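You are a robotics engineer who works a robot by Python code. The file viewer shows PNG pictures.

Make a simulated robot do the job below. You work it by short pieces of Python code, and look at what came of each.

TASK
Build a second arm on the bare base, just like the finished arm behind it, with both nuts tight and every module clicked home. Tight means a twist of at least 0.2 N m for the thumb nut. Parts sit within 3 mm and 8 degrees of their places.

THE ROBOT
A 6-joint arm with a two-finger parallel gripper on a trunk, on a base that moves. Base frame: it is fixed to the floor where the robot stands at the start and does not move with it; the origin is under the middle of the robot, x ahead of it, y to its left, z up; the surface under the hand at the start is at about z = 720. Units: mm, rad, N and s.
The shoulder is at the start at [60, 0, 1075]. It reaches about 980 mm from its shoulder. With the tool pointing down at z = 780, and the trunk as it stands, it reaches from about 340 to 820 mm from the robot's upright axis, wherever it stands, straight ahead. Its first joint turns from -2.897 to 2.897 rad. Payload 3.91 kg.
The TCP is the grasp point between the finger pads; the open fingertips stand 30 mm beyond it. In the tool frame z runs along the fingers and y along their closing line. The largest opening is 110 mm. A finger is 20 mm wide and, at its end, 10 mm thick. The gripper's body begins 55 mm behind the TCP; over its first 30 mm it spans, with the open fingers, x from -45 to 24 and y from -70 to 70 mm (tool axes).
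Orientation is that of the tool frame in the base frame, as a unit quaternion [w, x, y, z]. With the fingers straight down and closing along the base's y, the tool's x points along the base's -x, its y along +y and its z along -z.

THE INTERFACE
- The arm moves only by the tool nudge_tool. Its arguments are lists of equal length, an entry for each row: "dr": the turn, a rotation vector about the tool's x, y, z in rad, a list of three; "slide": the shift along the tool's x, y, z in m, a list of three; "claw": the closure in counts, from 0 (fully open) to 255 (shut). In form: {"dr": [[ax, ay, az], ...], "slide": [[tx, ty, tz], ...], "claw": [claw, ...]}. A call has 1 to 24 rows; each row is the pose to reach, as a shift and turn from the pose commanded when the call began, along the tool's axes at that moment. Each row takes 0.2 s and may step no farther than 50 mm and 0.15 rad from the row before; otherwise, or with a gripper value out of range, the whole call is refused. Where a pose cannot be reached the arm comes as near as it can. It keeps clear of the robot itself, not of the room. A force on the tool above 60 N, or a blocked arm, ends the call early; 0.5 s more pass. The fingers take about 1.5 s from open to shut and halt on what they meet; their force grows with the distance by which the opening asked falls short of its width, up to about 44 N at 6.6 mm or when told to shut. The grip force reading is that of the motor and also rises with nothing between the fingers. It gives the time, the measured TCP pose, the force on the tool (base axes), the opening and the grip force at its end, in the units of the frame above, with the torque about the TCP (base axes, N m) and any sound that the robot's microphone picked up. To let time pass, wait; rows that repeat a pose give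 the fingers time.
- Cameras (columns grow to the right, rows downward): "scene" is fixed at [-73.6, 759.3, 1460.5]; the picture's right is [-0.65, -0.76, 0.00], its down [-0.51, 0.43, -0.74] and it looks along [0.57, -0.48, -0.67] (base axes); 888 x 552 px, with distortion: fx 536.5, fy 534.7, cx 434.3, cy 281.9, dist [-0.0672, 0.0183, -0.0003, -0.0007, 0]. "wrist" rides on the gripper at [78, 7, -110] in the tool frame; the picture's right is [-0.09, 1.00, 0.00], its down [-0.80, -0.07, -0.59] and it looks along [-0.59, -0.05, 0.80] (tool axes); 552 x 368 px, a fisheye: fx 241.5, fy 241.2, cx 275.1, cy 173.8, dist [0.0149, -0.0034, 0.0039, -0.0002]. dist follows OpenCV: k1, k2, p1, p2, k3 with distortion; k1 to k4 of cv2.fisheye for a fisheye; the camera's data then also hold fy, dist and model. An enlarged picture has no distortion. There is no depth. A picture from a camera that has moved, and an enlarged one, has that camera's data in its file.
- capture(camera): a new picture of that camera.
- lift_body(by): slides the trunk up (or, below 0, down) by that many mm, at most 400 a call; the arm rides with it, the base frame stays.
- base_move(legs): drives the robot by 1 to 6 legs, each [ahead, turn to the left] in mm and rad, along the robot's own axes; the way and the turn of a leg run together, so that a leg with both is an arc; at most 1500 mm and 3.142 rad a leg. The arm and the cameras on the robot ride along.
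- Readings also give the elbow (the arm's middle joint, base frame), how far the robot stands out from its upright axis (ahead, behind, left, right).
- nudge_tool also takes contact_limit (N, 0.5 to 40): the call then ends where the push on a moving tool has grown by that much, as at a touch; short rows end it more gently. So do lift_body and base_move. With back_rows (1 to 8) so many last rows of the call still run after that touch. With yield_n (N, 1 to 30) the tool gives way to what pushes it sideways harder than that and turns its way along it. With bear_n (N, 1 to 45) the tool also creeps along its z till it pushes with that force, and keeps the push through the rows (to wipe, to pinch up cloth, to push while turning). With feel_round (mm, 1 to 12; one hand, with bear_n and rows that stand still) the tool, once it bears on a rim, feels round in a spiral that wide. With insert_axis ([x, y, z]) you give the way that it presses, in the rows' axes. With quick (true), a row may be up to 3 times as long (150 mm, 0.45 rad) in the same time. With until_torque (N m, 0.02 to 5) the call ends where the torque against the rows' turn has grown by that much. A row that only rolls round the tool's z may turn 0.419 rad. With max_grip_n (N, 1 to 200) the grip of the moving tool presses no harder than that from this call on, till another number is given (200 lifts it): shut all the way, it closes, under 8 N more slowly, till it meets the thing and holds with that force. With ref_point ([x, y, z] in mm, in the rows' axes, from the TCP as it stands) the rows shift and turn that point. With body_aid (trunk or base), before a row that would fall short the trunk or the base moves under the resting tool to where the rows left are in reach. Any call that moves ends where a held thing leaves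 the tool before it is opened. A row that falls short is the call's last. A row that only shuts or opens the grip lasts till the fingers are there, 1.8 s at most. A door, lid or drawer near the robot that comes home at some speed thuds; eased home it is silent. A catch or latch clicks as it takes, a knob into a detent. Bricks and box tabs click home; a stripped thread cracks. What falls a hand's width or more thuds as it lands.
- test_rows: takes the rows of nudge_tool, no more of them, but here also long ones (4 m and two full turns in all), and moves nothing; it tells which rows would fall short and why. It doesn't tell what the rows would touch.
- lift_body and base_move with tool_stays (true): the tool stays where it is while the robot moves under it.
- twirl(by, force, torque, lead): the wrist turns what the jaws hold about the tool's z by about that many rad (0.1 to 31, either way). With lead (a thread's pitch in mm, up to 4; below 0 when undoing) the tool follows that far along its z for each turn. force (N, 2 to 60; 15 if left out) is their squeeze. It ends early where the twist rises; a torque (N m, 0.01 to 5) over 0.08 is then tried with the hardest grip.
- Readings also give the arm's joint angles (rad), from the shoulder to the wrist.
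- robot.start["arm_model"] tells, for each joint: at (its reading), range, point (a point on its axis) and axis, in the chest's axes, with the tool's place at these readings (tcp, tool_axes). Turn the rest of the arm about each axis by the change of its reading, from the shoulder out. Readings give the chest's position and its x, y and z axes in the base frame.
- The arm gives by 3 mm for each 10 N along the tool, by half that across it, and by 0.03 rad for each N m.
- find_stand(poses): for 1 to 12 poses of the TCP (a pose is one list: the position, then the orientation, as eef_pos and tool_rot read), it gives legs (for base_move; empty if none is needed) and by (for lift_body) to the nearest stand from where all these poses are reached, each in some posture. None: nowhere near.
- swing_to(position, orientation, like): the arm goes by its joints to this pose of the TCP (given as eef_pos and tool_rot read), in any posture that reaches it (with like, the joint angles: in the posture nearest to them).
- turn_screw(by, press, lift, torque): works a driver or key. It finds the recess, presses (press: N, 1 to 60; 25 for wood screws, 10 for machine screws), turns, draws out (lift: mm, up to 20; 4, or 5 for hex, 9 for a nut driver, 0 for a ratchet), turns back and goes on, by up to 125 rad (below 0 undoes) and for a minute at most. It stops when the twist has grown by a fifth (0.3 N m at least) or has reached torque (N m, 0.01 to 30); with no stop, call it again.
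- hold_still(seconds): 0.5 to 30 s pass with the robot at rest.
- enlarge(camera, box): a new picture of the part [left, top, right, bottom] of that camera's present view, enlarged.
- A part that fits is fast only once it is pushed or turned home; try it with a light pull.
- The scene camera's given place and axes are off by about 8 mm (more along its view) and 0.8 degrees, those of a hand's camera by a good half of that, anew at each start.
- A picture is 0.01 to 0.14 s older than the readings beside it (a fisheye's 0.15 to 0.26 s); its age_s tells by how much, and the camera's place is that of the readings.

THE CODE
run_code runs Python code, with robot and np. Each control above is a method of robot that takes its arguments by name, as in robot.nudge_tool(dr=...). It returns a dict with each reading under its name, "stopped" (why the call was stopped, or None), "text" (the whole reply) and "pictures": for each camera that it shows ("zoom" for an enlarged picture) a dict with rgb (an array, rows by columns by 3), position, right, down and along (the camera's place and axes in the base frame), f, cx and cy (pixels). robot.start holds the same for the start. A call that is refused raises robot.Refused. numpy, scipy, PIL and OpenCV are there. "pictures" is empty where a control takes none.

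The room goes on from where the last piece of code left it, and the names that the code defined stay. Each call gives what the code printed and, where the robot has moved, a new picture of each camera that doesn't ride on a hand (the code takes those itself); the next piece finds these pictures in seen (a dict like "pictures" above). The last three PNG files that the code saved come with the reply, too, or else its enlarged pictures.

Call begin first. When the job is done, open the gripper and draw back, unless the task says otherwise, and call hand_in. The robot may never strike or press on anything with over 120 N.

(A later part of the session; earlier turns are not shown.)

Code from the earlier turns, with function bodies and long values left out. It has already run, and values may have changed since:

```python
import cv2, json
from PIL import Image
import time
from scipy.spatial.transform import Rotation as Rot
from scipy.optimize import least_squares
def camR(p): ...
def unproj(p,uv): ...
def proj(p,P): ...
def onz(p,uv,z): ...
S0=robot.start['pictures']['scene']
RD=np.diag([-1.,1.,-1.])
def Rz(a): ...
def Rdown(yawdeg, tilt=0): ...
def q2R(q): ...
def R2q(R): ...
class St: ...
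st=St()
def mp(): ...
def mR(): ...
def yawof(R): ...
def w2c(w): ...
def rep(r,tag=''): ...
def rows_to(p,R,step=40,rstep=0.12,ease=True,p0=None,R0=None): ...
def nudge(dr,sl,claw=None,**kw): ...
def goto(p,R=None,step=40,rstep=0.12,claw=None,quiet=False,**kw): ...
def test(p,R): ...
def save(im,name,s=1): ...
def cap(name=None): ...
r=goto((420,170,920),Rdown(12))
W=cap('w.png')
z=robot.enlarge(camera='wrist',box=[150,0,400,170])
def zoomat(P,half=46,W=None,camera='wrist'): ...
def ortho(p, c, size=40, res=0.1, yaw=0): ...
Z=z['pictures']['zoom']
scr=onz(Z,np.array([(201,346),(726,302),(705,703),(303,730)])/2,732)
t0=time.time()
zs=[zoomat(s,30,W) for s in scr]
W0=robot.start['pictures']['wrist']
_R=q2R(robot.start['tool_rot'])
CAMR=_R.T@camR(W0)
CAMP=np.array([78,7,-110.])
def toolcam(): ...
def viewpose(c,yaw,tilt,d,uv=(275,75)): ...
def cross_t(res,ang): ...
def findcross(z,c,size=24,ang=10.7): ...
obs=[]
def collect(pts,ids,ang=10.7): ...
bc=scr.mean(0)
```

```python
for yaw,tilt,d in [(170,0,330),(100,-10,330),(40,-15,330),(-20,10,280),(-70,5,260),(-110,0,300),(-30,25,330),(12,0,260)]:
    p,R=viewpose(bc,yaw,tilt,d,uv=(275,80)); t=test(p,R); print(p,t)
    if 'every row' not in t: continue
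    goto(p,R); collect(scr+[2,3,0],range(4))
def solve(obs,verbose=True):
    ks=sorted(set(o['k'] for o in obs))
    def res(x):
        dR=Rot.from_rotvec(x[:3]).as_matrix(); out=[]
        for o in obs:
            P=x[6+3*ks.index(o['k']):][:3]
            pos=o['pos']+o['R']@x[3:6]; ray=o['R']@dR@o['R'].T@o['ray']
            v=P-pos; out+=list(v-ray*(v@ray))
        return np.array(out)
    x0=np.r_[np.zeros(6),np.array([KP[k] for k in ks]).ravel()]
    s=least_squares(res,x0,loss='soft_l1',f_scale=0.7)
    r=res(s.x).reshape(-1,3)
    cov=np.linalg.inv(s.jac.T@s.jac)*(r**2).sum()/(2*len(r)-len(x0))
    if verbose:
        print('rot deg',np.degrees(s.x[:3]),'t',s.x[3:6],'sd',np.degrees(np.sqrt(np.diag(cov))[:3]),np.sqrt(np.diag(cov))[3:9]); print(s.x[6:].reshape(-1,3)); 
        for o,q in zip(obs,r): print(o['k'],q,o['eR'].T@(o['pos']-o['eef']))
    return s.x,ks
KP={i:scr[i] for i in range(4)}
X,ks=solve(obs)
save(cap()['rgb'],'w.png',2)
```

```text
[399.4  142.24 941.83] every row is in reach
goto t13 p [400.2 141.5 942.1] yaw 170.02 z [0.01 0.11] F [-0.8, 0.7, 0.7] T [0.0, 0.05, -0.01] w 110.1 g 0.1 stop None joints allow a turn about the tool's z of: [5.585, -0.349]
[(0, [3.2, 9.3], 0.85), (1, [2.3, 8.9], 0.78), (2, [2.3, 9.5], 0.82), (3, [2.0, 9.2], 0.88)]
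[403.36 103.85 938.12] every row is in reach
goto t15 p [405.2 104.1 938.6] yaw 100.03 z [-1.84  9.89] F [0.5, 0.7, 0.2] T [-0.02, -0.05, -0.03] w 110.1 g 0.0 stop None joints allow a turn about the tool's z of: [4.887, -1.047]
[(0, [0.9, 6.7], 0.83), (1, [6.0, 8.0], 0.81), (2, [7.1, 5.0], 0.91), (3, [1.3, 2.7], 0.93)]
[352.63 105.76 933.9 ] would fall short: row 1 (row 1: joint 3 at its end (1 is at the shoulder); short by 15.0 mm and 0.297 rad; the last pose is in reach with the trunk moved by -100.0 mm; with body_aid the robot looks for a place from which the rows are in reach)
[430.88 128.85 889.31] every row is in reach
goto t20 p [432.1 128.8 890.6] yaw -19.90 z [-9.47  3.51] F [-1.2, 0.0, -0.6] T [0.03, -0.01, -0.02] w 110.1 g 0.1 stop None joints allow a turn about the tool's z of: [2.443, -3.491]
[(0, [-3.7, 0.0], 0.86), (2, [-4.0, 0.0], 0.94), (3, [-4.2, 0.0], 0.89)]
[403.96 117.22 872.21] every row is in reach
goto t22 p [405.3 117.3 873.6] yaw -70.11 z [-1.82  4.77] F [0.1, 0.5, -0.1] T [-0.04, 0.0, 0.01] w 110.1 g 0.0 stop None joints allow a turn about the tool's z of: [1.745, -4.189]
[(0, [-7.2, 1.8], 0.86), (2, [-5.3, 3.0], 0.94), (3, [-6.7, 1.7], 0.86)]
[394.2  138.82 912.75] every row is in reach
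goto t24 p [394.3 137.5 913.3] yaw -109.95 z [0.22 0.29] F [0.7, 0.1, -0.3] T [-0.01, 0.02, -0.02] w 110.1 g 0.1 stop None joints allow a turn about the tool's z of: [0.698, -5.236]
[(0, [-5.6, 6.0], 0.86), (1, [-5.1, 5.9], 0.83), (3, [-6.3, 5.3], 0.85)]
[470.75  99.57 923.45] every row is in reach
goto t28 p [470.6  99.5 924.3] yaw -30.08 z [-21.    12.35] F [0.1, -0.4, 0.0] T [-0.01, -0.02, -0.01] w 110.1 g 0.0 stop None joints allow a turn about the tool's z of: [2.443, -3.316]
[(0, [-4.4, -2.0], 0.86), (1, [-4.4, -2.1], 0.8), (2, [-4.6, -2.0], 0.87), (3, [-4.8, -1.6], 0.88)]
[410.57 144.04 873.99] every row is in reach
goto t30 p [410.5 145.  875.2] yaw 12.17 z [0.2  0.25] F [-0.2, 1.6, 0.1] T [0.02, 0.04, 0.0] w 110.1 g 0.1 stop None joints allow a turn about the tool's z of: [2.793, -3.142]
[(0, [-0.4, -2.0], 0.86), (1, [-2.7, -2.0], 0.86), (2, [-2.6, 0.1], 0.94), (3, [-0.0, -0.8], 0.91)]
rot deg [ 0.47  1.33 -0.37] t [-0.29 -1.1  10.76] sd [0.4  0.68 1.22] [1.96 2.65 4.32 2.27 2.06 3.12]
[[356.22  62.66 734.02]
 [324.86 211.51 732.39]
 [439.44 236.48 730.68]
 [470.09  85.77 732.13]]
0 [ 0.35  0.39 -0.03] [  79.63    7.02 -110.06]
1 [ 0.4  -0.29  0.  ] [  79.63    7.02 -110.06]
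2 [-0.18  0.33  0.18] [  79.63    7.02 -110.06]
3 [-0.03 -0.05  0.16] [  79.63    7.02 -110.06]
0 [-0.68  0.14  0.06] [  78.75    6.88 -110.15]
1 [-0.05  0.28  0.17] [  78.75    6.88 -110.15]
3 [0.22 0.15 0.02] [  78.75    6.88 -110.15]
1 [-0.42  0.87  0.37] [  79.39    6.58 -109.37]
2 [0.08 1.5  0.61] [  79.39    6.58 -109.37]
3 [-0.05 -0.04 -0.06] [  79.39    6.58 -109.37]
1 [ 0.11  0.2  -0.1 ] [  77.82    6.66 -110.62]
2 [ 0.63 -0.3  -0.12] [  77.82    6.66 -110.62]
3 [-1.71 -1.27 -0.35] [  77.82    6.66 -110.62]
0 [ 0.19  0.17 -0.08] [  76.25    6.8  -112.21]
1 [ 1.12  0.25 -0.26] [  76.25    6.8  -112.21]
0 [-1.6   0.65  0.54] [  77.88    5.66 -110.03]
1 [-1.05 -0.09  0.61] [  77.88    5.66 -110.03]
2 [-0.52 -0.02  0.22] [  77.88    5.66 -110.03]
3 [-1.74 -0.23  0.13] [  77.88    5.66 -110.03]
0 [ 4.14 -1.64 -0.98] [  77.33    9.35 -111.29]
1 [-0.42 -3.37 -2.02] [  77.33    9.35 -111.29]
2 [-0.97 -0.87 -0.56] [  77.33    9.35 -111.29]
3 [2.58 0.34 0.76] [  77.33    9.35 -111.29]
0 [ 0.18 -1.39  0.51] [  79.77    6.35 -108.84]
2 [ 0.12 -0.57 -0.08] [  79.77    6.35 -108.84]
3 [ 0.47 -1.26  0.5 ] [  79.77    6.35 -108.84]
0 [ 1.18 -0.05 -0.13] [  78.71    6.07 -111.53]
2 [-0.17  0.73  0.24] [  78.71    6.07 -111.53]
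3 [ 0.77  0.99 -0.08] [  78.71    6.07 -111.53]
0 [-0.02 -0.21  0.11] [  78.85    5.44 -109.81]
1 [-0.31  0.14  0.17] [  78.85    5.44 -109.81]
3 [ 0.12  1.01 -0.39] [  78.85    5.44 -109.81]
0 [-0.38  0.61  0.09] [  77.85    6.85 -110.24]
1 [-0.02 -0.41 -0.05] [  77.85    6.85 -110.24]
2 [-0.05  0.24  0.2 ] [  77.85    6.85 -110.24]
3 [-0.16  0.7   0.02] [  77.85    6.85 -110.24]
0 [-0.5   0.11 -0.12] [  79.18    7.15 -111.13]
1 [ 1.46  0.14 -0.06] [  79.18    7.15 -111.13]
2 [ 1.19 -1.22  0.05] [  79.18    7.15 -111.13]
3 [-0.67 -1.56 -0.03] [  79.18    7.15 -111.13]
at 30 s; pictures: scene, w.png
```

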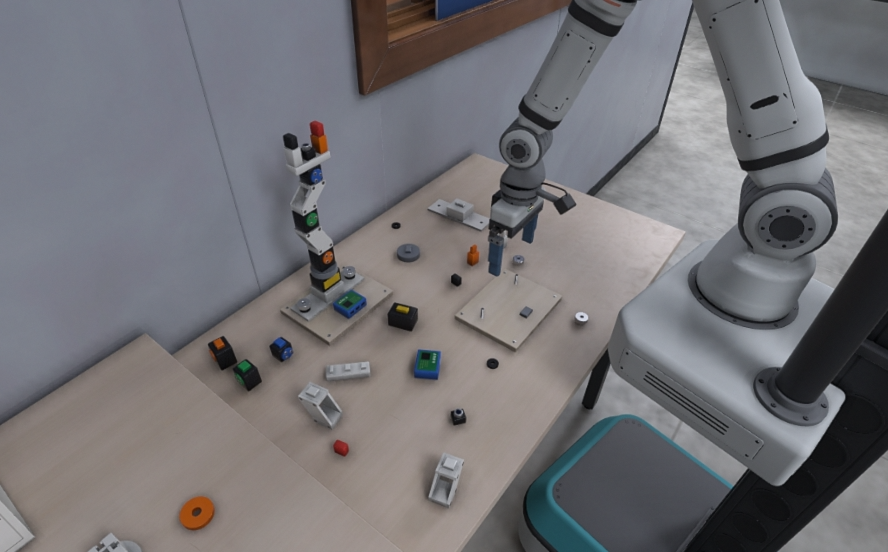

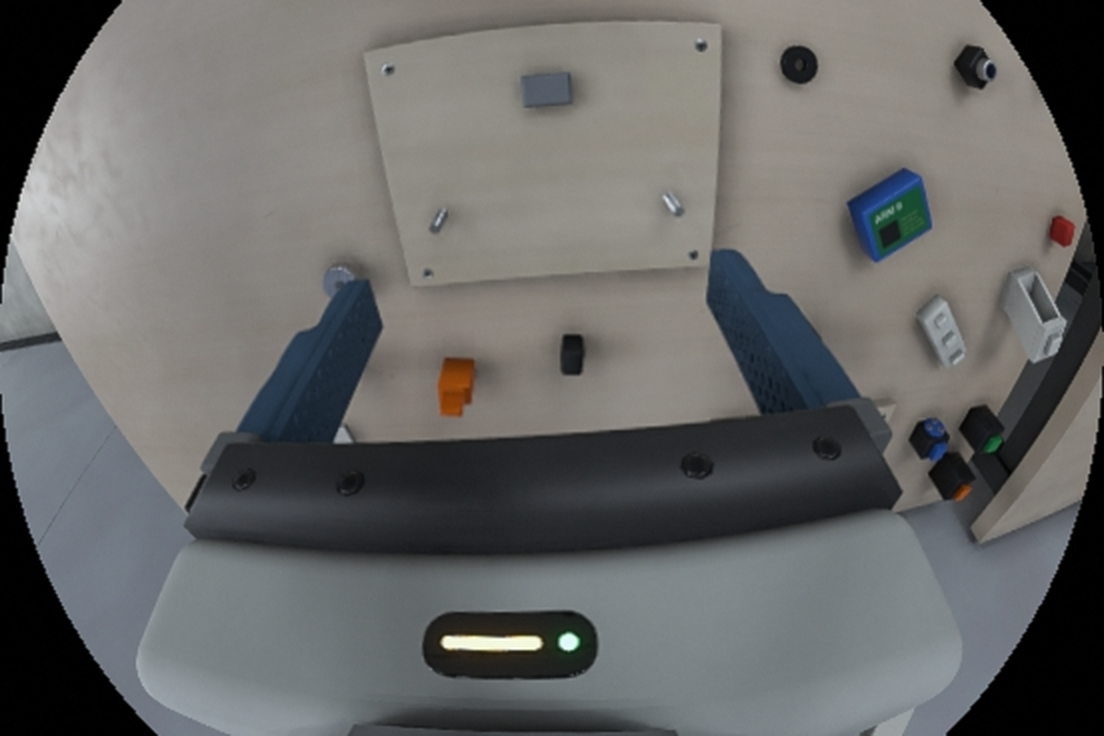

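```python
AM=robot.start['arm_model']
def fk(q,chest=np.array([0.6,-0.3,1075.2])):
    R=np.eye(3); t=np.zeros(3)
    for i in range(7):
        ax=np.array(AM['axis'][i]); 
        if np.linalg.norm(ax)<.5: continue
        ax=ax/np.linalg.norm(ax); pt=np.array(AM['point'][i])
        Ri=Rot.from_rotvec(ax*(q[i]-AM['at'][i])).as_matrix()
        t=t+R@(pt-Ri@pt); R=R@Ri
    return R@np.array(AM['tcp'])+t+chest, R@np.array(AM['tool_axes']).T
views=[]
def collect2(pts,ids,ang=10.7):
    W=cap(); v=dict(pos=W['position'].copy(),R=camR(W),eef=mp(),eR=mR(),q=list(st.last['joint angles']),cp=st.p.copy(),cR=st.R.copy(),chest=np.array(st.last['chest position']),rays={})
    out=[]
    for s,k in zip(pts,ids):
        u,vv=proj(W,s)[0]
        if not(15<u<537 and 2<vv<200): continue
        zz=zoomat(s,30,W); P,mx=findcross(zz,s,ang=ang)
        out.append((k,np.round(P-s,1)[:2].tolist(),round(mx,2)))
        if mx>0.6: v['rays'][k]=camR(zz).T@unproj(zz,proj(zz,P))[0]
    views.append(v); print(out)
scr2=X[6:].reshape(-1,3).copy(); scr2[:,2]=732
collect2(scr2,range(4))
for yaw,tilt,d,uv in [(12,0,300,(275,70)),(12,0,260,(275,80)),(12,20,280,(275,70)),(12,0,260,(275,80)),(-35,10,320,(275,70)),(-80,10,320,(275,70)),(-120,10,320,(275,70)),(-60,25,320,(275,70)),(12,30,300,(275,70)),(60,20,320,(275,70)),(105,10,320,(275,70)),(150,10,320,(275,70)),(192,5,280,(275,70)),(102,0,330,(275,70)),(12,0,260,(275,80))]:
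    p,R=viewpose(bc,yaw,tilt,d,uv=uv); t=test(p,R)
    if 'every row' not in t: print(t); continue
    goto(p,R); collect2(scr2,range(4))
save(cap()['rgb'],'w.png',1)
```

```text
[(0, [-3.1, -8.3], 0.86), (1, [-3.5, -1.2], 0.85), (2, [0.8, -1.7], 0.94), (3, [3.0, -7.2], 0.91)]
goto t31 p [412.1 143.3 918.1] yaw 12.06 z [0.2  0.25] F [0.8, 0.2, 0.7] T [0.03, 0.0, 0.01] w 110.1 g 0.0 stop None joints allow a turn about the tool's z of: [2.793, -3.142]
[(0, [-5.1, -9.5], 0.57), (1, [-3.2, -0.6], 0.86), (2, [2.4, -3.2], 0.93), (3, [-9.3, -0.6], 0.43)]
goto t32 p [410.5 143.5 875.2] yaw 12.17 z [0. 0.] F [-0.2, 0.6, 0.8] T [-0.04, 0.0, -0.01] w 110.1 g 0.0 stop None joints allow a turn about the tool's z of: [2.793, -3.142]
[(0, [-4.3, -8.4], 0.86), (1, [-2.4, -1.1], 0.85), (2, [1.5, -3.8], 0.93), (3, [1.2, -8.8], 0.9)]
goto t33 p [471.3 155.1 881.7] yaw 11.95 z [-19.25  -3.73] F [-0.1, 0.1, -0.6] T [0.0, -0.06, -0.01] w 110.1 g 0.1 stop None joints allow a turn about the tool's z of: [2.793, -2.967]
[(0, [-5.5, -8.4], 0.87), (1, [-3.5, -1.3], 0.8), (2, [0.5, -3.6], 0.89), (3, [-0.0, -8.4], 0.87)]
goto t35 p [411.5 145.4 875.3] yaw 11.82 z [-0.04  0.34] F [-0.2, -0.1, -0.5] T [-0.02, 0.02, -0.03] w 110.1 g 0.0 stop None joints allow a turn about the tool's z of: [2.793, -3.142]
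[(0, [-3.6, -7.6], 0.86), (1, [-1.6, -0.3], 0.86), (2, [2.8, -2.8], 0.94), (3, [2.0, -8.4], 0.9)]
goto t37 p [434.9 113.5 931.6] yaw -34.94 z [-8.15  5.68] F [0.4, -0.9, -0.2] T [0.0, 0.02, -0.01] w 110.1 g 0.0 stop None joints allow a turn about the tool's z of: [2.269, -3.665]
[(0, [-9.2, -6.2], 0.86), (2, [-2.0, -1.8], 0.93), (3, [-3.7, -7.1], 0.88)]
goto t39 p [402.8  96.6 931.2] yaw -79.82 z [-1.69  9.9 ] F [-0.7, -0.5, 0.4] T [0.0, -0.02, -0.01] w 110.1 g 0.0 stop None joints allow a turn about the tool's z of: [1.745, -4.189]
[(0, [-8.8, 7.1], 0.43), (1, [-8.9, 5.2], 0.8), (2, [-4.9, 2.4], 0.93), (3, [-6.4, -2.0], 0.88)]
goto t41 p [370.7 102.3 930.7] yaw -120.28 z [5.02 8.67] F [-0.3, -0.8, 0.3] T [0.0, -0.03, -0.03] w 110.1 g 0.1 stop None joints allow a turn about the tool's z of: [1.047, -4.887]
[(0, [-9.4, 1.3], 0.84), (1, [-5.1, 8.8], 0.8), (3, [-4.3, -1.2], 0.88)]
goto t44 p [443.9  57.6 911.2] yaw -60.13 z [-12.    21.03] F [-0.2, -0.4, -0.1] T [-0.02, 0.01, -0.02] w 110.1 g 0.0 stop None joints allow a turn about the tool's z of: [2.443, -3.491]
[(0, [-9.5, 6.8], 0.44), (1, [-9.5, 4.0], 0.36), (2, [-5.6, 1.6], 0.9), (3, [-5.7, -3.3], 0.91)]
goto t47 p [500.6 162.6 883.9] yaw 12.09 z [-27.79  -5.85] F [0.5, -0.1, -0.1] T [-0.01, 0.03, -0.02] w 110.1 g 0.0 stop None joints allow a turn about the tool's z of: [2.793, -2.967]
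[(0, [-4.9, -9.5], 0.37), (1, [-3.3, -2.8], 0.85), (2, [0.9, -4.4], 0.81), (3, [0.8, -9.5], 0.66)]
goto t49 p [435.7 211.4 920.1] yaw 60.12 z [ -9.64 -16.93] F [0.2, 0.6, 0.3] T [0.01, -0.02, 0.02] w 110.1 g 0.1 stop None joints allow a turn about the tool's z of: [3.316, -2.618]
[(0, [-1.5, -6.6], 0.87), (1, [0.0, 0.5], 0.81), (2, [4.2, -1.4], 0.92), (3, [3.9, -7.1], 0.87)]
goto t51 p [386.2 188.6 930.3] yaw 104.94 z [ 2.61 -9.35] F [0.1, -0.3, -0.5] T [0.02, -0.02, 0.01] w 110.1 g 0.1 stop None joints allow a turn about the tool's z of: [3.84, -1.92]
[(0, [0.8, -2.6], 0.86), (1, [2.8, 3.9], 0.78), (2, [6.8, 1.8], 0.92), (3, [5.7, -3.4], 0.91)]
goto t53 p [355.5 167.2 930.2] yaw 150.22 z [ 8.7  -5.03] F [-0.4, -0.1, 0.0] T [-0.01, 0.01, 0.02] w 110.1 g 0.0 stop None joints allow a turn about the tool's z of: [4.538, -1.396]
[(0, [1.6, 0.4], 0.85), (1, [0.6, 5.7], 0.77), (2, [3.9, 5.8], 0.92)]
goto t56 p [361.9 138.  894.8] yaw -167.81 z [5.05 1.23] F [-0.6, -1.0, 0.5] T [-0.01, 0.03, 0.04] w 110.1 g 0.0 stop None joints allow a turn about the tool's z of: [5.76, -0.175]
[(0, [-2.4, 1.5], 0.86), (1, [-2.4, 8.4], 0.79), (2, [2.2, 7.2], 0.9), (3, [2.2, 1.8], 0.88)]
goto t59 p [396.6 152.7 946.8] yaw 101.86 z [-0.02  0.16] F [0.2, -0.2, 0.2] T [0.0, 0.01, 0.0] w 110.1 g 0.0 stop None joints allow a turn about the tool's z of: [4.363, -1.571]
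[(0, [1.1, -3.5], 0.86), (1, [3.6, 3.2], 0.78), (2, [7.6, 0.8], 0.9), (3, [6.0, -4.4], 0.93)]
goto t63 p [411.  143.5 875.3] yaw 12.05 z [-0.23 -0.02] F [0.1, -0.4, 0.5] T [0.01, 0.0, 0.01] w 110.1 g 0.0 stop None joints allow a turn about the tool's z of: [2.793, -3.142]
[(0, [-5.2, -6.4], 0.86), (1, [-2.6, 0.6], 0.85), (2, [1.2, -2.4], 0.93), (3, [0.2, -7.3], 0.9)]
at 63 s; pictures: scene, w.png
```

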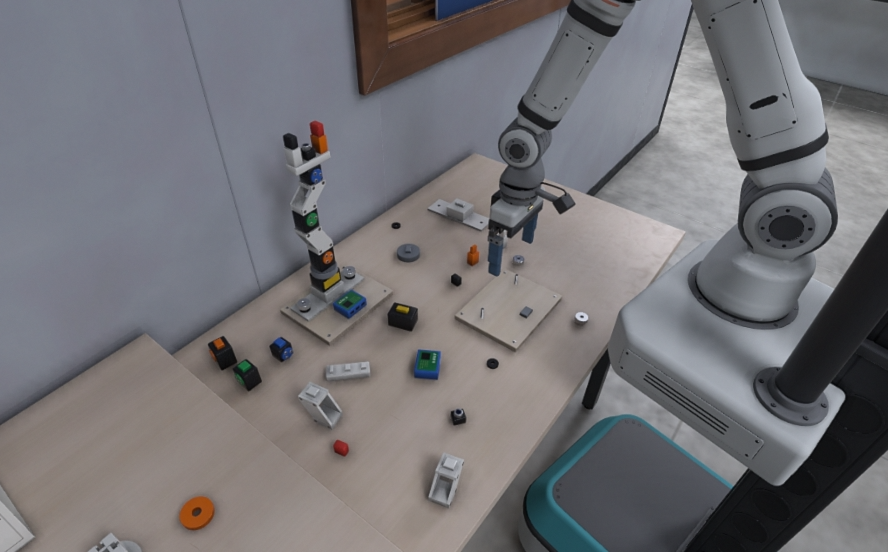

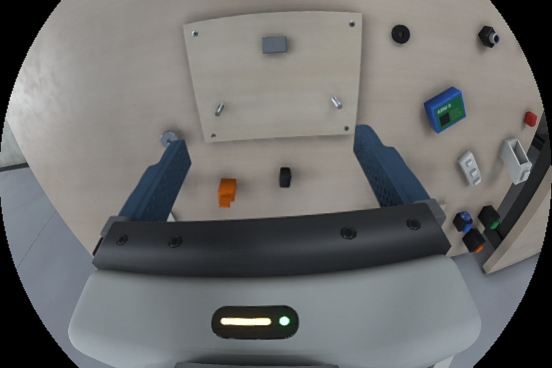

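```python
def src(v,m):
    if m=='cmd': return v['cp'],v['cR']
    if m=='eef': return v['eef'],v['eR']
    if m=='fk': return fk(v['q'])
    if m=='cam':
        R=v['R']@CAMR.T; return v['pos']-R@CAMP,R
U,_,Vt=np.linalg.svd(CAMR); CAMR=U@Vt
def fit(m,vs=views):
    def res(x):
        cr=CAMR@Rot.from_rotvec(x[:3]).as_matrix(); cp=CAMP+x[3:6]; out=[]
        for v in vs:
            p,R=src(v,m); C=p+R@cp; Rc=R@cr
            for k,ray in v['rays'].items():
                d=Rc.T@(x[6+3*k:9+3*k]-C); d/=np.linalg.norm(d); out+=list((d-ray)*300)
        return np.array(out)
    s=least_squares(res,np.r_[np.zeros(6),scr.ravel()],loss='soft_l1',f_scale=1)
    r=res(s.x).reshape(-1,3); cov=np.linalg.inv(s.jac.T@s.jac)*(r**2).sum()/(2*len(r)-18)
    P=s.x[6:].reshape(4,3)
    print(m,'rms',np.sqrt((r**2).sum(1).mean()),'rot',np.degrees(s.x[:3]),'t',s.x[3:6],'sd',np.degrees(np.sqrt(np.diag(cov))[:3]),np.sqrt(np.diag(cov))[3:9]); print(P,[round(np.linalg.norm(P[i]-P[(i+1)%4]),2) for i in range(4)])
    return s.x,r
F={m:fit(m) for m in('cmd','eef','fk','cam')}
for v in views:
    o=[]
    for m in('eef','fk','cam'):
        p,R=src(v,m); o.append(np.r_[p-v['cp'],np.degrees(Rot.from_matrix(R@v['cR'].T).as_rotvec())])
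    print(*o)
```

```text
cmd rms 0.8320505582715142 rot [-0.07 -0.4   2.23] t [-1.4   1.38  2.87] sd [0.22 0.84 1.54] [1.46 1.31 3.37 2.47 1.77 1.62]
[[350.4   61.86 731.7 ]
 [326.8  216.67 731.49]
 [444.49 234.15 733.43]
 [468.15  79.93 732.37]] [np.float64(156.6), np.float64(118.99), np.float64(156.03), np.float64(119.14)]
eef rms 1.3025218550353561 rot [-0.22 -0.7   3.12] t [-0.05  1.19  0.66] sd [0.37 1.39 2.5 ] [2.6  2.36 5.9  4.06 2.98 2.64]
[[348.96  62.31 733.8 ]
 [327.42 218.86 732.47]
 [446.62 234.48 734.87]
 [468.12  78.42 732.96]] [np.float64(158.03), np.float64(120.25), np.float64(157.55), np.float64(120.25)]
fk rms 0.9163944162480903 rot [-0.15 -0.44  1.95] t [-0.69  2.25  1.18] sd [0.24 0.89 1.61] [1.63 1.5  3.78 2.62 1.89 1.73]
[[351.63  61.22 733.04]
 [327.49 216.77 733.76]
 [445.64 235.01 735.45]
 [470.09  79.95 733.78]] [np.float64(157.42), np.float64(119.56), np.float64(156.98), np.float64(119.94)]
cam rms 1.0884650636181668 rot [-0.4   0.99 -0.51] t [0.64 1.33 1.69] sd [0.3  1.2  2.15] [2.08 1.96 4.79 3.56 2.38 2.09]
[[353.72  59.8  733.05]
 [321.59 213.72 732.91]
 [438.84 237.97 734.16]
 [470.64  84.37 734.52]] [np.float64(157.24), np.float64(119.74), np.float64(156.85), np.float64(119.48)]
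[-0.07  0.96  1.21  0.25 -0.2   0.17] [ 1.74  0.05  1.84  0.16 -0.28  0.16] [-1.3   0.6   2.28  0.04 -0.19  0.29]
[-0.63 -0.96  2.55  0.25 -0.2   0.06] [ 1.14 -0.63  2.75  0.21 -0.32  0.06] [-1.06 -0.28  4.    0.07 -0.17 -0.02]
[-0.07 -0.54  1.21 -0.   -0.    0.17] [ 0.19 -1.18  1.51  0.08  0.06 -0.  ] [-1.46 -0.69  0.69 -0.14  0.07  0.04]
[ 0.82 -1.08  2.6   0.35  0.08 -0.05] [ 1.74 -0.78  2.46  0.24  0.03 -0.04] [-0.61 -0.18  1.37  0.14  0.12  0.03]
[ 0.93  1.36  1.31  0.34  0.04 -0.18] [ 1.64 -0.05  1.4   0.25  0.01 -0.09] [ 0.42 -0.52  1.68  0.21 -0.02 -0.03]
[ 0.61 -0.82  1.69 -0.02 -0.01  0.06] [ 1.12 -0.46  2.05  0.14 -0.09  0.08] [-0.89  0.33  1.31  0.02 -0.    0.05]
[-0.36  0.79  1.29  0.11 -0.07  0.18] [ 0.79 -0.27  1.87  0.14 -0.13  0.19] [-2.18  0.35  0.28  0.24  0.08  0.12]
[-0.77 -0.12  0.79  0.08 -0.01 -0.28] [ 0.88 -0.13  0.79  0.08 -0.13 -0.17] [-1.61  0.46  0.64  0.17 -0.05 -0.16]
[ 0.33 -0.39  0.27  0.04 -0.07 -0.13] [ 0.67 -0.01  0.62  0.07 -0.07 -0.13] [-2.22  0.79 -0.24  0.11  0.08 -0.05]
[ 0.24 -0.29  1.1   0.18 -0.26  0.09] [ 1.16 -0.06  1.81  0.09 -0.14 -0.05] [-0.4  -0.7   1.69 -0.05 -0.22  0.13]
[-2.43 -0.61  1.41  0.06 -0.12  0.12] [-0.32 -0.05  1.63 -0.01  0.01  0.13] [-2.49  0.58  2.27 -0.02 -0.04  0.1 ]
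[ 0.63 -0.11  0.39  0.27 -0.05 -0.06] [ 1.06 -0.12  2.    0.14 -0.07 -0.02] [-1.01  0.18  1.46  0.06 -0.08 -0.07]
[-0.67 -0.36  0.29 -0.09 -0.06  0.22] [ 1.2  -0.72  0.64  0.05 -0.01  0.01] [-0.39 -0.18 -1.22  0.14 -0.03  0.03]
[-0.15  0.45  1.23  0.18 -0.17  0.19] [ 0.91 -0.31  1.22  0.16 -0.19  0.19] [-0.75 -0.07  0.61  0.24 -0.18  0.15]
[ 1.05 -0.14  1.9   0.16  0.02 -0.14] [ 1.2  -0.2   1.59  0.12 -0.04 -0.16] [-0.3   0.6   1.43  0.03 -0.04 -0.17]
[ 0.43 -0.54  1.31 -0.02  0.23  0.05] [1.71 0.27 1.13 0.04 0.17 0.11] [-0.62  1.28  0.22 -0.12  0.2   0.05]
at 63 s; pictures: none, as the robot has not moved
```

```python
for i in (0,2,4,15):
    v=views[i]; print(i,[np.round(v['rays'][k][:2]/v['rays'][k][2]*270,2) for k in range(4)])
scr2=F['cam'][0][6:].reshape(4,3).copy(); scr2[:,2]=732; scr2+=[-1,-3,0]
def collect2(pts,ids,ang=10.7):
    W=cap(); v=dict(pos=W['position'].copy(),R=camR(W),eef=mp(),eR=mR(),q=list(st.last['joint angles']),cp=st.p.copy(),cR=st.R.copy(),chest=np.array(st.last['chest position']),rays={})
    out=[]
    for s,k in zip(pts,ids):
        u,vv=proj(W,s)[0]
        if not(15<u<537 and 2<vv<200): continue
        zz=zoomat(s,30,W); P,mx=findcross(zz,s,size=32,ang=ang)
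        out.append((k,np.round(P-s,1)[:2].tolist(),round(mx,2)))
        if mx>0.65: v['rays'][k]=camR(zz).T@unproj(zz,proj(zz,P))[0]
    views.append(v); print(out)
for p,yaw,tilt in [((450,-30,900),12,10),((400,-60,900),12,10),((370,300,900),12,10),((400,290,860),12,15),((330,140,900),12,0),((500,160,900),102,0),((330,180,900),102,10),((520,100,900),-78,10),((330,100,900),-78,10),((440,130,820),12,10)]:
    R=Rdown(yaw,tilt); t=test(p,R)
    if 'every row' not in t: print(t); continue
    goto(p,R,quiet=True); collect2(scr2,range(4))
F={m:fit(m) for m in('cmd','eef','fk','cam')}
save(cap()['rgb'],'w.png',1)
```

```text
0 [array([-106.36, -182.5 ]), array([ 100.44, -201.48]), array([ 83.25, -53.81]), array([-70.57, -42.34])]
2 [array([-104.95, -182.19]), array([ 102.09, -198.49]), array([ 83.12, -51.95]), array([-70.54, -42.14])]
4 [array([-105.52, -184.32]), array([ 101.81, -200.93]), array([ 82.98, -53.45]), array([-70.93, -43.58])]
15 [array([-105.25, -184.44]), array([ 102.19, -199.84]), array([ 82.9 , -52.54]), array([-71.17, -43.32])]
[(0, [-2.0, 0.8], 0.85), (1, [0.8, 1.6], 0.86), (2, [1.9, -0.6], 0.91), (3, [-6.8, -5.3], 0.58)]
[(0, [-4.7, -1.5], 0.91), (1, [-1.8, -1.8], 0.88), (2, [-1.6, -4.2], 0.9), (3, [-9.9, -10.3], 0.51)]
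[(0, [-0.1, -4.9], 0.83), (1, [2.0, -1.8], 0.86), (2, [3.8, -3.2], 0.89), (3, [2.4, -6.5], 0.83)]
[(0, [0.8, -8.0], 0.88), (1, [2.8, -3.6], 0.87), (2, [4.8, -4.8], 0.9), (3, [4.0, -9.1], 0.81)]
[(0, [-0.6, -5.1], 0.87), (1, [1.6, -2.9], 0.93), (2, [3.0, -4.8], 0.92), (3, [1.9, -7.2], 0.87)]
[(0, [3.2, 1.7], 0.87), (1, [5.2, 3.0], 0.79), (2, [6.1, 2.3], 0.82), (3, [4.7, 0.5], 0.87)]
[(0, [4.2, 1.7], 0.87), (1, [6.7, 3.4], 0.85), (2, [9.8, 10.8], 0.39), (3, [6.5, -0.4], 0.91)]
[(0, [-7.7, 3.6], 0.87), (1, [-5.7, 6.3], 0.87), (3, [-5.0, 2.2], 0.85)]
would fall short: row 1 (row 1: joint 3 at its end (1 is at the shoulder); short by 7.0 mm and 0.0 rad; the last pose is in reach with the trunk moved by -50.0 mm; with body_aid the robot looks for a place from which the rows are in reach)
[(0, [-0.4, -2.0], 0.87), (1, [1.2, 0.9], 0.81), (2, [-10.4, 9.8], 0.45), (3, [2.9, -3.2], 0.92)]
cmd rms 0.9862814012506546 rot [-0.13  0.39  0.24] t [-1.15  2.03  2.63] sd [0.16 0.11 0.09] [0.81 0.65 0.91 0.25 0.28 0.97]
[[353.16  60.16 731.84]
 [323.88 214.03 731.75]
 [441.12 236.2  732.49]
 [470.48  82.59 732.61]] [np.float64(156.63), np.float64(119.32), np.float64(156.39), np.float64(119.44)]
eef rms 1.3482842515938147 rot [-0.22  0.6   0.6 ] t [-0.72  0.46  3.26] sd [0.23 0.15 0.13] [1.17 0.9  1.28 0.36 0.37 1.33]
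[[353.29  60.46 732.19]
 [324.62 214.35 733.63]
 [441.69 236.04 734.22]
 [470.8   82.59 732.69]] [np.float64(156.55), np.float64(119.06), np.float64(156.2), np.float64(119.58)]
fk rms 1.158659146595041 rot [-0.18  0.55  0.44] t [-0.9   0.77  3.34] sd [0.19 0.13 0.11] [0.96 0.76 1.08 0.3  0.3  1.12]
[[354.33  59.96 732.54]
 [325.47 213.73 733.5 ]
 [442.51 235.85 734.49]
 [471.5   82.37 733.4 ]] [np.float64(156.45), np.float64(119.12), np.float64(156.21), np.float64(119.3)]
cam rms 1.2999391111113512 rot [-0.56  0.42  0.33] t [0.86 2.29 3.6 ] sd [0.22 0.15 0.12] [1.12 0.86 1.3  0.36 0.39 1.35]
[[352.26  60.57 732.07]
 [323.04 214.5  732.45]
 [440.18 236.52 734.07]
 [469.61  83.07 733.38]] [np.float64(156.67), np.float64(119.2), np.float64(156.25), np.float64(119.49)]
at 87 s; pictures: scene, w.png
```

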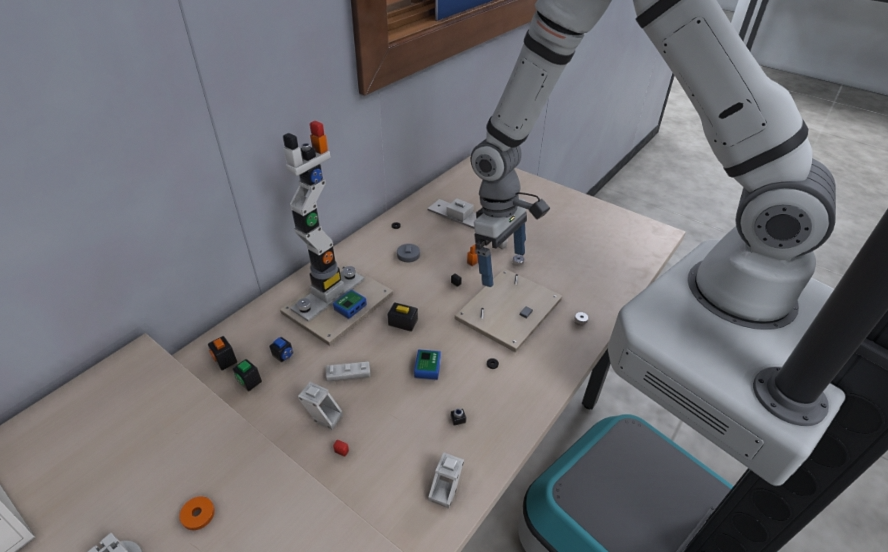

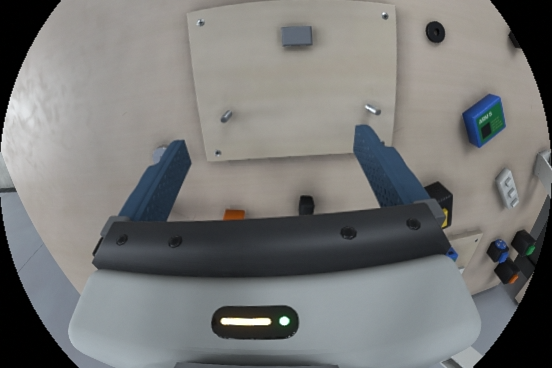

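```python
def rect(x):  # cx,cy,z,yaw,a,b
    L=np.array([[-.5,-.5,0],[-.5,.5,0],[.5,.5,0],[.5,-.5,0]])*[x[4],x[5],0]
    return L@Rz(x[3]).T+x[:3]
def bundle(al=0.3):
    vs=[v for v in views if len(v['rays'])>=3]
    pri=[]
    for v in vs:
        p,R=fk(v['q']); p=p-[1.0,-0.3,1.5]
        rv=Rot.from_matrix(R@v['cR'].T).as_rotvec()
        pri.append((v['cp']+al*(p-v['cp']),Rot.from_rotvec(al*rv).as_matrix()@v['cR']))
    def res(x):
        cr=CAMR@Rot.from_rotvec(x[:3]).as_matrix(); cp=CAMP+x[3:6]; P=rect(x[6:12]); out=[]
        for i,v in enumerate(vs):
            e=x[12+6*i:18+6*i]; p=pri[i][0]+e[:3]; R=Rot.from_rotvec(e[3:]).as_matrix()@pri[i][1]
            C=p+R@cp; Rc=R@cr
            for k,ray in v['rays'].items():
                d=Rc.T@(P[k]-C); d/=np.linalg.norm(d); out+=list((d-ray)*300/0.08)
            out+=list(e[:3]/0.6)+list(np.degrees(e[3:])/0.15)
        return np.array(out)
    s=least_squares(res,np.r_[np.zeros(6),397,148,732,np.radians(10.8),119.4,156.5,np.zeros(6*len(vs))],x_scale='jac')
    cov=np.linalg.inv(s.jac.T@s.jac); sd=np.sqrt(np.diag(cov))
    print(al,'cost',s.cost,len(s.fun),'rot',np.degrees(s.x[:3]),'t',s.x[3:6],'sd',np.degrees(sd[:3]),sd[3:12],'rect',s.x[6:12],np.degrees(s.x[9]))
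    E=s.x[12:].reshape(-1,6).copy(); E[:,3:]=np.degrees(E[:,3:]); print(E.std(0))
    return s.x,E
for al in (0,0.5,1): 
    xb,E=bundle(al)
    if al==0: print(E)
```

```text
0 cost 104.91477031216121 384 rot [-0.01  0.46  0.3 ] t [-1.72  1.65  2.78] sd [0.04 0.06 0.09] [0.29 0.24 1.18 0.17 0.17 1.09 0.   0.18 0.24] rect [397.07 148.37 731.79   0.19 119.42 156.54] 10.73182989246586
[0.46 0.47 0.52 0.09 0.11 0.32]
[[-0.02 -0.38  0.11  0.11  0.22 -0.52]
 [-1.3  -0.76 -0.27  0.01  0.05  0.06]
 [ 0.14 -0.16  0.88  0.15  0.03  0.04]
 [-0.01 -0.25  0.27 -0.01  0.04  0.03]
 [ 0.09  0.16 -0.55 -0.01 -0.01  0.39]
 [-0.07  0.01  0.31  0.05  0.04  0.2 ]
 [ 0.15  0.01 -0.36  0.1   0.01  0.86]
 [-0.04  0.05  0.69 -0.08 -0.2  -0.05]
 [-0.64 -0.29  0.37 -0.06  0.13  0.06]
 [-0.17 -0.37  0.55  0.01  0.02 -0.01]
 [ 0.39  0.29 -0.6   0.04  0.04 -0.95]
 [-0.5   0.06 -0.62  0.09 -0.01 -0.27]
 [-0.32  0.48  0.24  0.08 -0.02 -0.01]
 [-0.02 -0.17 -0.19 -0.07  0.15  0.26]
 [ 0.02 -0.9   0.24  0.04 -0.05  0.07]
 [ 1.32  0.63  0.    0.08 -0.19  0.05]
 [ 0.63 -0.28  0.49 -0.06 -0.    0.03]
 [ 0.16  0.53  0.35  0.11  0.13  0.02]
 [-0.01  1.31 -1.49  0.24 -0.12  0.08]
 [ 0.2  -0.05  0.03  0.18 -0.15 -0.3 ]
 [ 0.13 -0.1  -0.05 -0.03 -0.07  0.07]
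 [-0.09 -0.32  0.16 -0.15  0.05  0.03]
 [-0.01  0.52 -0.57 -0.    0.14 -0.16]]
0.5 cost 103.00294816114751 384 rot [-0.01  0.4   0.31] t [-1.73  1.85  2.75] sd [0.04 0.06 0.09] [0.29 0.24 1.18 0.17 0.17 1.09 0.   0.18 0.24] rect [397.19 148.39 731.68   0.19 119.48 156.62] 10.722740070870566
[0.42 0.48 0.39 0.09 0.1  0.34]
1 cost 118.39973108440162 384 rot [-0.01  0.35  0.32] t [-1.75  2.05  2.74] sd [0.04 0.06 0.09] [0.29 0.24 1.19 0.17 0.17 1.09 0.   0.18 0.24] rect [397.32 148.41 731.55   0.19 119.54 156.7 ] 10.713688387788595
[0.5  0.56 0.36 0.1  0.12 0.36]
at 87 s; pictures: none, as the robot has not moved
```

```python
xb,E=bundle(0.3)
CR=CAMR@Rot.from_rotvec(xb[:3]).as_matrix(); CP=CAMP+xb[3:6]; SCR=rect(xb[6:12])
def pnp(v,P=None):
    P=SCR if P is None else P
    def res(e):
        p=v['cp']+e[:3]; R=Rot.from_rotvec(e[3:]).as_matrix()@v['cR']; C=p+R@CP; Rc=R@CR; out=[]
        for k,ray in v['rays'].items():
            d=Rc.T@(P[k]-C); d/=np.linalg.norm(d); out+=list((d-ray)*300/0.05)
        return np.r_[out,e[:3]/2,np.degrees(e[3:])/1]
    s=least_squares(res,np.zeros(6),x_scale='jac'); p,R=fk(v['q'])
    print('true-cmd',s.x[:3],np.degrees(s.x[3:]),'cost %.1f'%s.cost,' fk-cmd',p-v['cp']-[1,-.3,1.5],np.degrees(Rot.from_matrix(R@v['cR'].T).as_rotvec()))
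    return s.x
def wait(s=0.5):
    st.last=robot.hold_still(seconds=s); return st.last
p0,R0=viewpose(bc,12,0,260,uv=(275,80))
for y in (60,-35):
    goto(p0,Rdown(y),quiet=True); goto(p0,R0,quiet=True)
    collect2(SCR,range(4)); pnp(views[-1]); wait(0.6); collect2(SCR,range(4)); pnp(views[-1]); wait(1); collect2(SCR,range(4)); pnp(views[-1])
save(cap()['rgb'],'w.png',1)
```

```text
0.3 cost 101.69026694049163 384 rot [-0.01  0.42  0.31] t [-1.73  1.77  2.76] sd [0.04 0.06 0.09] [0.29 0.24 1.18 0.17 0.17 1.09 0.   0.18 0.24] rect [397.14 148.38 731.72   0.19 119.46 156.59] 10.72637177080989
[0.43 0.47 0.43 0.09 0.1  0.33]
[(0, [-2.4, -4.5], 0.86), (1, [-0.2, -2.0], 0.86), (2, [1.3, -3.8], 0.93), (3, [-0.4, -6.2], 0.9)]
true-cmd [-0.67 -0.32 -0.3 ] [-0.1   0.18  1.12] cost 2.6  fk-cmd [-0.37 -0.04 -0.1 ] [-0.02  0.21  0.11]
[(0, [-1.2, -6.0], 0.86), (1, [-1.8, -3.9], 0.85), (2, [-0.6, -3.6], 0.93), (3, [0.5, -5.6], 0.9)]
true-cmd [-0.54 -0.29 -0.52] [-0.09  0.2   0.09] cost 5.1  fk-cmd [ 0.3  -0.59 -0.1 ] [0.02 0.1  0.11]
[(0, [-1.3, -6.0], 0.86), (1, [-1.9, -3.8], 0.86), (2, [-0.6, -3.6], 0.94), (3, [0.4, -5.6], 0.9)]
true-cmd [-0.63 -0.2  -0.53] [-0.12  0.16  0.13] cost 2.8  fk-cmd [ 0.3  -0.59 -0.1 ] [0.02 0.1  0.11]
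[(0, [-1.4, -6.8], 0.86), (1, [-2.4, -4.6], 0.86), (2, [-1.3, -4.0], 0.94), (3, [0.6, -6.0], 0.9)]
true-cmd [0.27 0.55 0.71] [ 0.08 -0.1  -0.07] cost 0.9  fk-cmd [0.78 0.35 0.66] [ 0.09 -0.12  0.1 ]
[(0, [-1.8, -6.4], 0.86), (1, [-2.2, -4.0], 0.86), (2, [-0.8, -3.9], 0.94), (3, [0.4, -6.0], 0.91)]
true-cmd [-0.01  0.34  0.45] [ 0.06 -0.13  0.1 ] cost 1.2  fk-cmd [0.84 0.22 0.66] [ 0.06 -0.13  0.09]
[(0, [-1.8, -6.4], 0.86), (1, [-2.2, -4.0], 0.86), (2, [-0.8, -3.9], 0.93), (3, [0.4, -6.0], 0.9)]
true-cmd [-0.04  0.5   0.47] [ 0.01 -0.18  0.08] cost 0.9  fk-cmd [0.84 0.22 0.66] [ 0.06 -0.13  0.09]
at 99 s; pictures: scene, w.png
```

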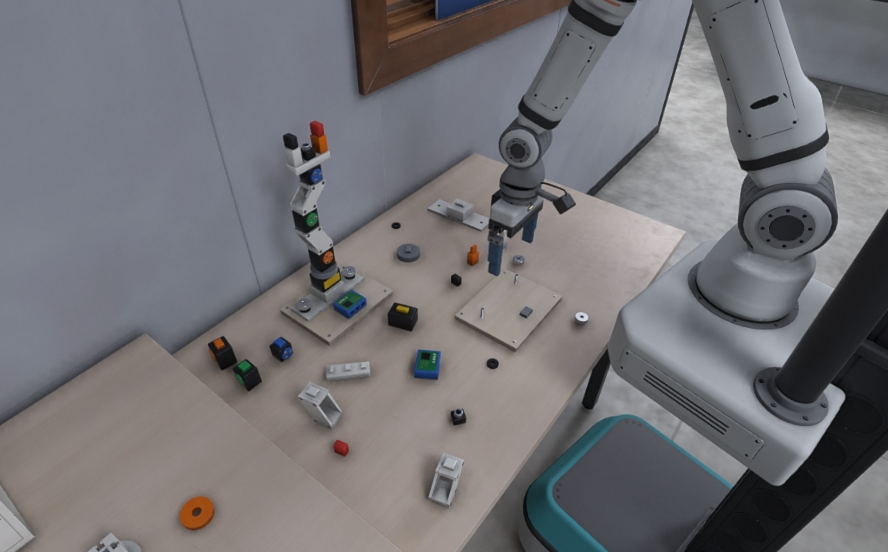

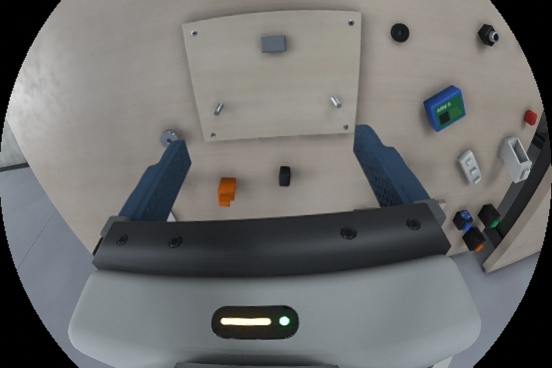

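```python
old=views[:]; views[:]=[old[-1],old[-4]]
PL=[viewpose(bc,*a,uv=(275,70)) for a in [(-35,10,320),(-80,10,320),(-120,10,320),(-60,25,320),(12,30,300),(60,20,320),(105,10,320),(150,10,320),(192,5,280),(102,0,330),(12,20,240),(12,0,400)]]
PL+=[(np.array(p,float),Rdown(y,t)) for p,y,t in [((450,-30,900),12,10),((400,-60,900),12,10),((370,300,900),12,10),((400,290,860),12,15),((330,140,900),12,0),((500,160,900),102,0),((330,180,900),102,10),((520,100,900),-78,10),((420,120,820),12,10)]]
for p,R in PL:
    t=test(p,R)
    if 'every row' not in t: print(t); continue
    goto(p,R,quiet=True); wait(0.6); collect2(SCR,range(4))
F={m:fit(m) for m in('cmd','eef','fk','cam')}
for al in (0,0.5,0.8,1): xb,E=bundle(al)
save(cap()['rgb'],'w.png',1)
```

```text
[(0, [-4.8, -3.9], 0.86), (2, [-3.6, -1.3], 0.92), (3, [-3.1, -3.3], 0.88)]
[(0, [-7.8, -0.0], 0.84), (1, [-8.2, 2.0], 0.8), (2, [-6.8, 2.0], 0.92), (3, [-6.7, 0.5], 0.88)]
[(0, [-4.0, 3.1], 0.85), (1, [-5.1, 5.6], 0.8), (3, [-2.4, 4.0], 0.89)]
[(0, [-5.1, -1.8], 0.85), (1, [-6.0, 0.8], 0.79), (2, [-4.1, 0.8], 0.9), (3, [-3.2, -1.0], 0.91)]
[(0, [-2.2, -6.0], 0.87), (1, [-2.5, -3.5], 0.84), (2, [-1.1, -2.8], 0.82), (3, [-0.0, -4.8], 0.85)]
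[(0, [2.0, -4.8], 0.87), (1, [1.5, -2.5], 0.81), (2, [2.8, -1.9], 0.91), (3, [3.9, -4.4], 0.87)]
[(0, [4.2, 0.2], 0.86), (1, [4.0, 2.0], 0.77), (2, [5.6, 2.8], 0.92), (3, [6.0, 0.3], 0.91)]
[(0, [5.2, 3.0], 0.86), (1, [4.5, 5.0], 0.78), (2, [6.4, 5.8], 0.93)]
[(0, [-0.1, 4.8], 0.85), (1, [-0.8, 6.7], 0.79), (2, [1.0, 7.1], 0.9), (3, [1.2, 5.0], 0.88)]
[(0, [3.5, -1.6], 0.86), (1, [3.3, 0.3], 0.77), (2, [4.8, 1.1], 0.91), (3, [5.2, -1.3], 0.93)]
[(0, [-0.3, -5.6], 0.89), (1, [-0.6, -3.1], 0.82), (2, [4.2, -3.3], 0.43), (3, [1.9, -4.8], 0.87)]
[(0, [-0.4, -6.8], 0.86), (1, [-0.6, -5.4], 0.86), (2, [0.1, -5.2], 0.9), (3, [0.8, -6.4], 0.87)]
[(0, [-1.8, -3.2], 0.85), (1, [-2.2, -2.5], 0.85), (2, [-1.4, -2.4], 0.91), (3, [-7.3, -5.6], 0.59)]
[(0, [-1.0, -2.9], 0.91), (1, [-1.2, -3.3], 0.88), (2, [-1.1, -3.3], 0.9), (3, [-9.2, -8.6], 0.52)]
[(0, [-0.2, -9.9], 0.83), (1, [-1.0, -6.8], 0.86), (2, [0.2, -6.4], 0.88), (3, [1.7, -9.3], 0.83)]
[(0, [-1.0, -10.5], 0.87), (1, [-1.8, -6.4], 0.86), (2, [0.0, -5.6], 0.89), (3, [1.6, -9.6], 0.81)]
[(0, [0.5, -5.7], 0.88), (1, [-0.2, -3.0], 0.94), (2, [1.1, -3.0], 0.91), (3, [2.4, -5.3], 0.86)]
[(0, [2.8, -1.0], 0.86), (1, [2.9, 0.0], 0.78), (2, [3.2, 0.7], 0.83), (3, [3.4, -0.8], 0.86)]
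[(0, [5.2, -0.8], 0.88), (1, [4.5, 2.0], 0.85), (2, [7.6, 10.5], 0.39), (3, [7.9, -0.4], 0.92)]
[(0, [-8.8, -0.4], 0.87), (1, [-10.0, 2.9], 0.88), (3, [-6.0, 0.5], 0.85)]
[(0, [-0.3, -4.4], 0.86), (1, [-1.1, -2.0], 0.82), (2, [12.0, -6.2], 0.49), (3, [2.1, -3.6], 0.91)]
cmd rms 0.7981338566622774 rot [0.23 0.71 0.18] t [-2.87  0.35  2.01] sd [0.11 0.09 0.06] [0.58 0.49 0.67 0.19 0.2  0.71]
[[354.02  59.93 732.8 ]
 [324.61 213.43 733.23]
 [441.59 235.96 732.93]
 [471.15  82.58 732.63]] [np.float64(156.29), np.float64(119.13), np.float64(156.2), np.float64(119.3)]
eef rms 0.7883012478420969 rot [0.18 0.59 0.22] t [-3.01  1.31  2.84] sd [0.11 0.08 0.07] [0.57 0.5  0.69 0.18 0.2  0.72]
[[354.18  60.96 733.27]
 [324.93 214.19 733.72]
 [441.81 236.68 733.01]
 [471.01  83.36 732.79]] [np.float64(156.0), np.float64(119.03), np.float64(156.07), np.float64(118.96)]
fk rms 0.4944200557055221 rot [0.06 0.5  0.11] t [-2.32  1.82  3.43] sd [0.06 0.05 0.04] [0.34 0.28 0.4  0.11 0.12 0.42]
[[354.98  60.56 734.19]
 [325.61 213.42 734.31]
 [442.21 235.86 734.12]
 [471.62  83.01 734.  ]] [np.float64(155.65), np.float64(118.74), np.float64(155.65), np.float64(118.77)]
cam rms 0.8558457262549577 rot [-0.08  0.53  0.19] t [-2.02  1.85  5.13] sd [0.12 0.09 0.07] [0.64 0.51 0.73 0.21 0.21 0.76]
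[[353.04  61.   731.02]
 [323.63 214.33 731.35]
 [440.34 236.63 731.46]
 [469.92  83.61 731.52]] [np.float64(156.12), np.float64(118.82), np.float64(155.85), np.float64(119.05)]
0 cost 53.992443352888664 387 rot [-0.07  0.62  0.09] t [-1.64  1.24  4.2 ] sd [0.04 0.06 0.09] [0.3  0.23 1.14 0.17 0.17 1.05 0.   0.18 0.23] rect [397.67 148.12 731.87   0.19 118.89 155.88] 10.928692141573281
[0.44 0.32 0.6  0.1  0.08 0.11]
0.5 cost 25.527301341944693 387 rot [-0.06  0.56  0.1 ] t [-1.72  1.57  3.89] sd [0.04 0.06 0.09] [0.3  0.23 1.14 0.17 0.17 1.05 0.   0.18 0.23] rect [397.61 148.32 732.15   0.19 118.86 155.84] 10.914851037046866
[0.27 0.18 0.34 0.05 0.05 0.07]
0.8 cost 20.77155530746254 387 rot [-0.06  0.52  0.1 ] t [-1.76  1.77  3.72] sd [0.04 0.06 0.09] [0.3  0.23 1.14 0.17 0.17 1.05 0.   0.18 0.23] rect [397.58 148.44 732.31   0.19 118.84 155.81] 10.90677327484112
[0.25 0.2  0.23 0.03 0.05 0.06]
1 cost 22.73797425187154 387 rot [-0.05  0.5   0.1 ] t [-1.79  1.91  3.6 ] sd [0.04 0.06 0.09] [0.3  0.23 1.14 0.17 0.17 1.05 0.   0.18 0.23] rect [397.56 148.52 732.41   0.19 118.83 155.79] 10.901482304680759
[0.3  0.26 0.21 0.04 0.05 0.06]
at 165 s; pictures: scene, w.png
```

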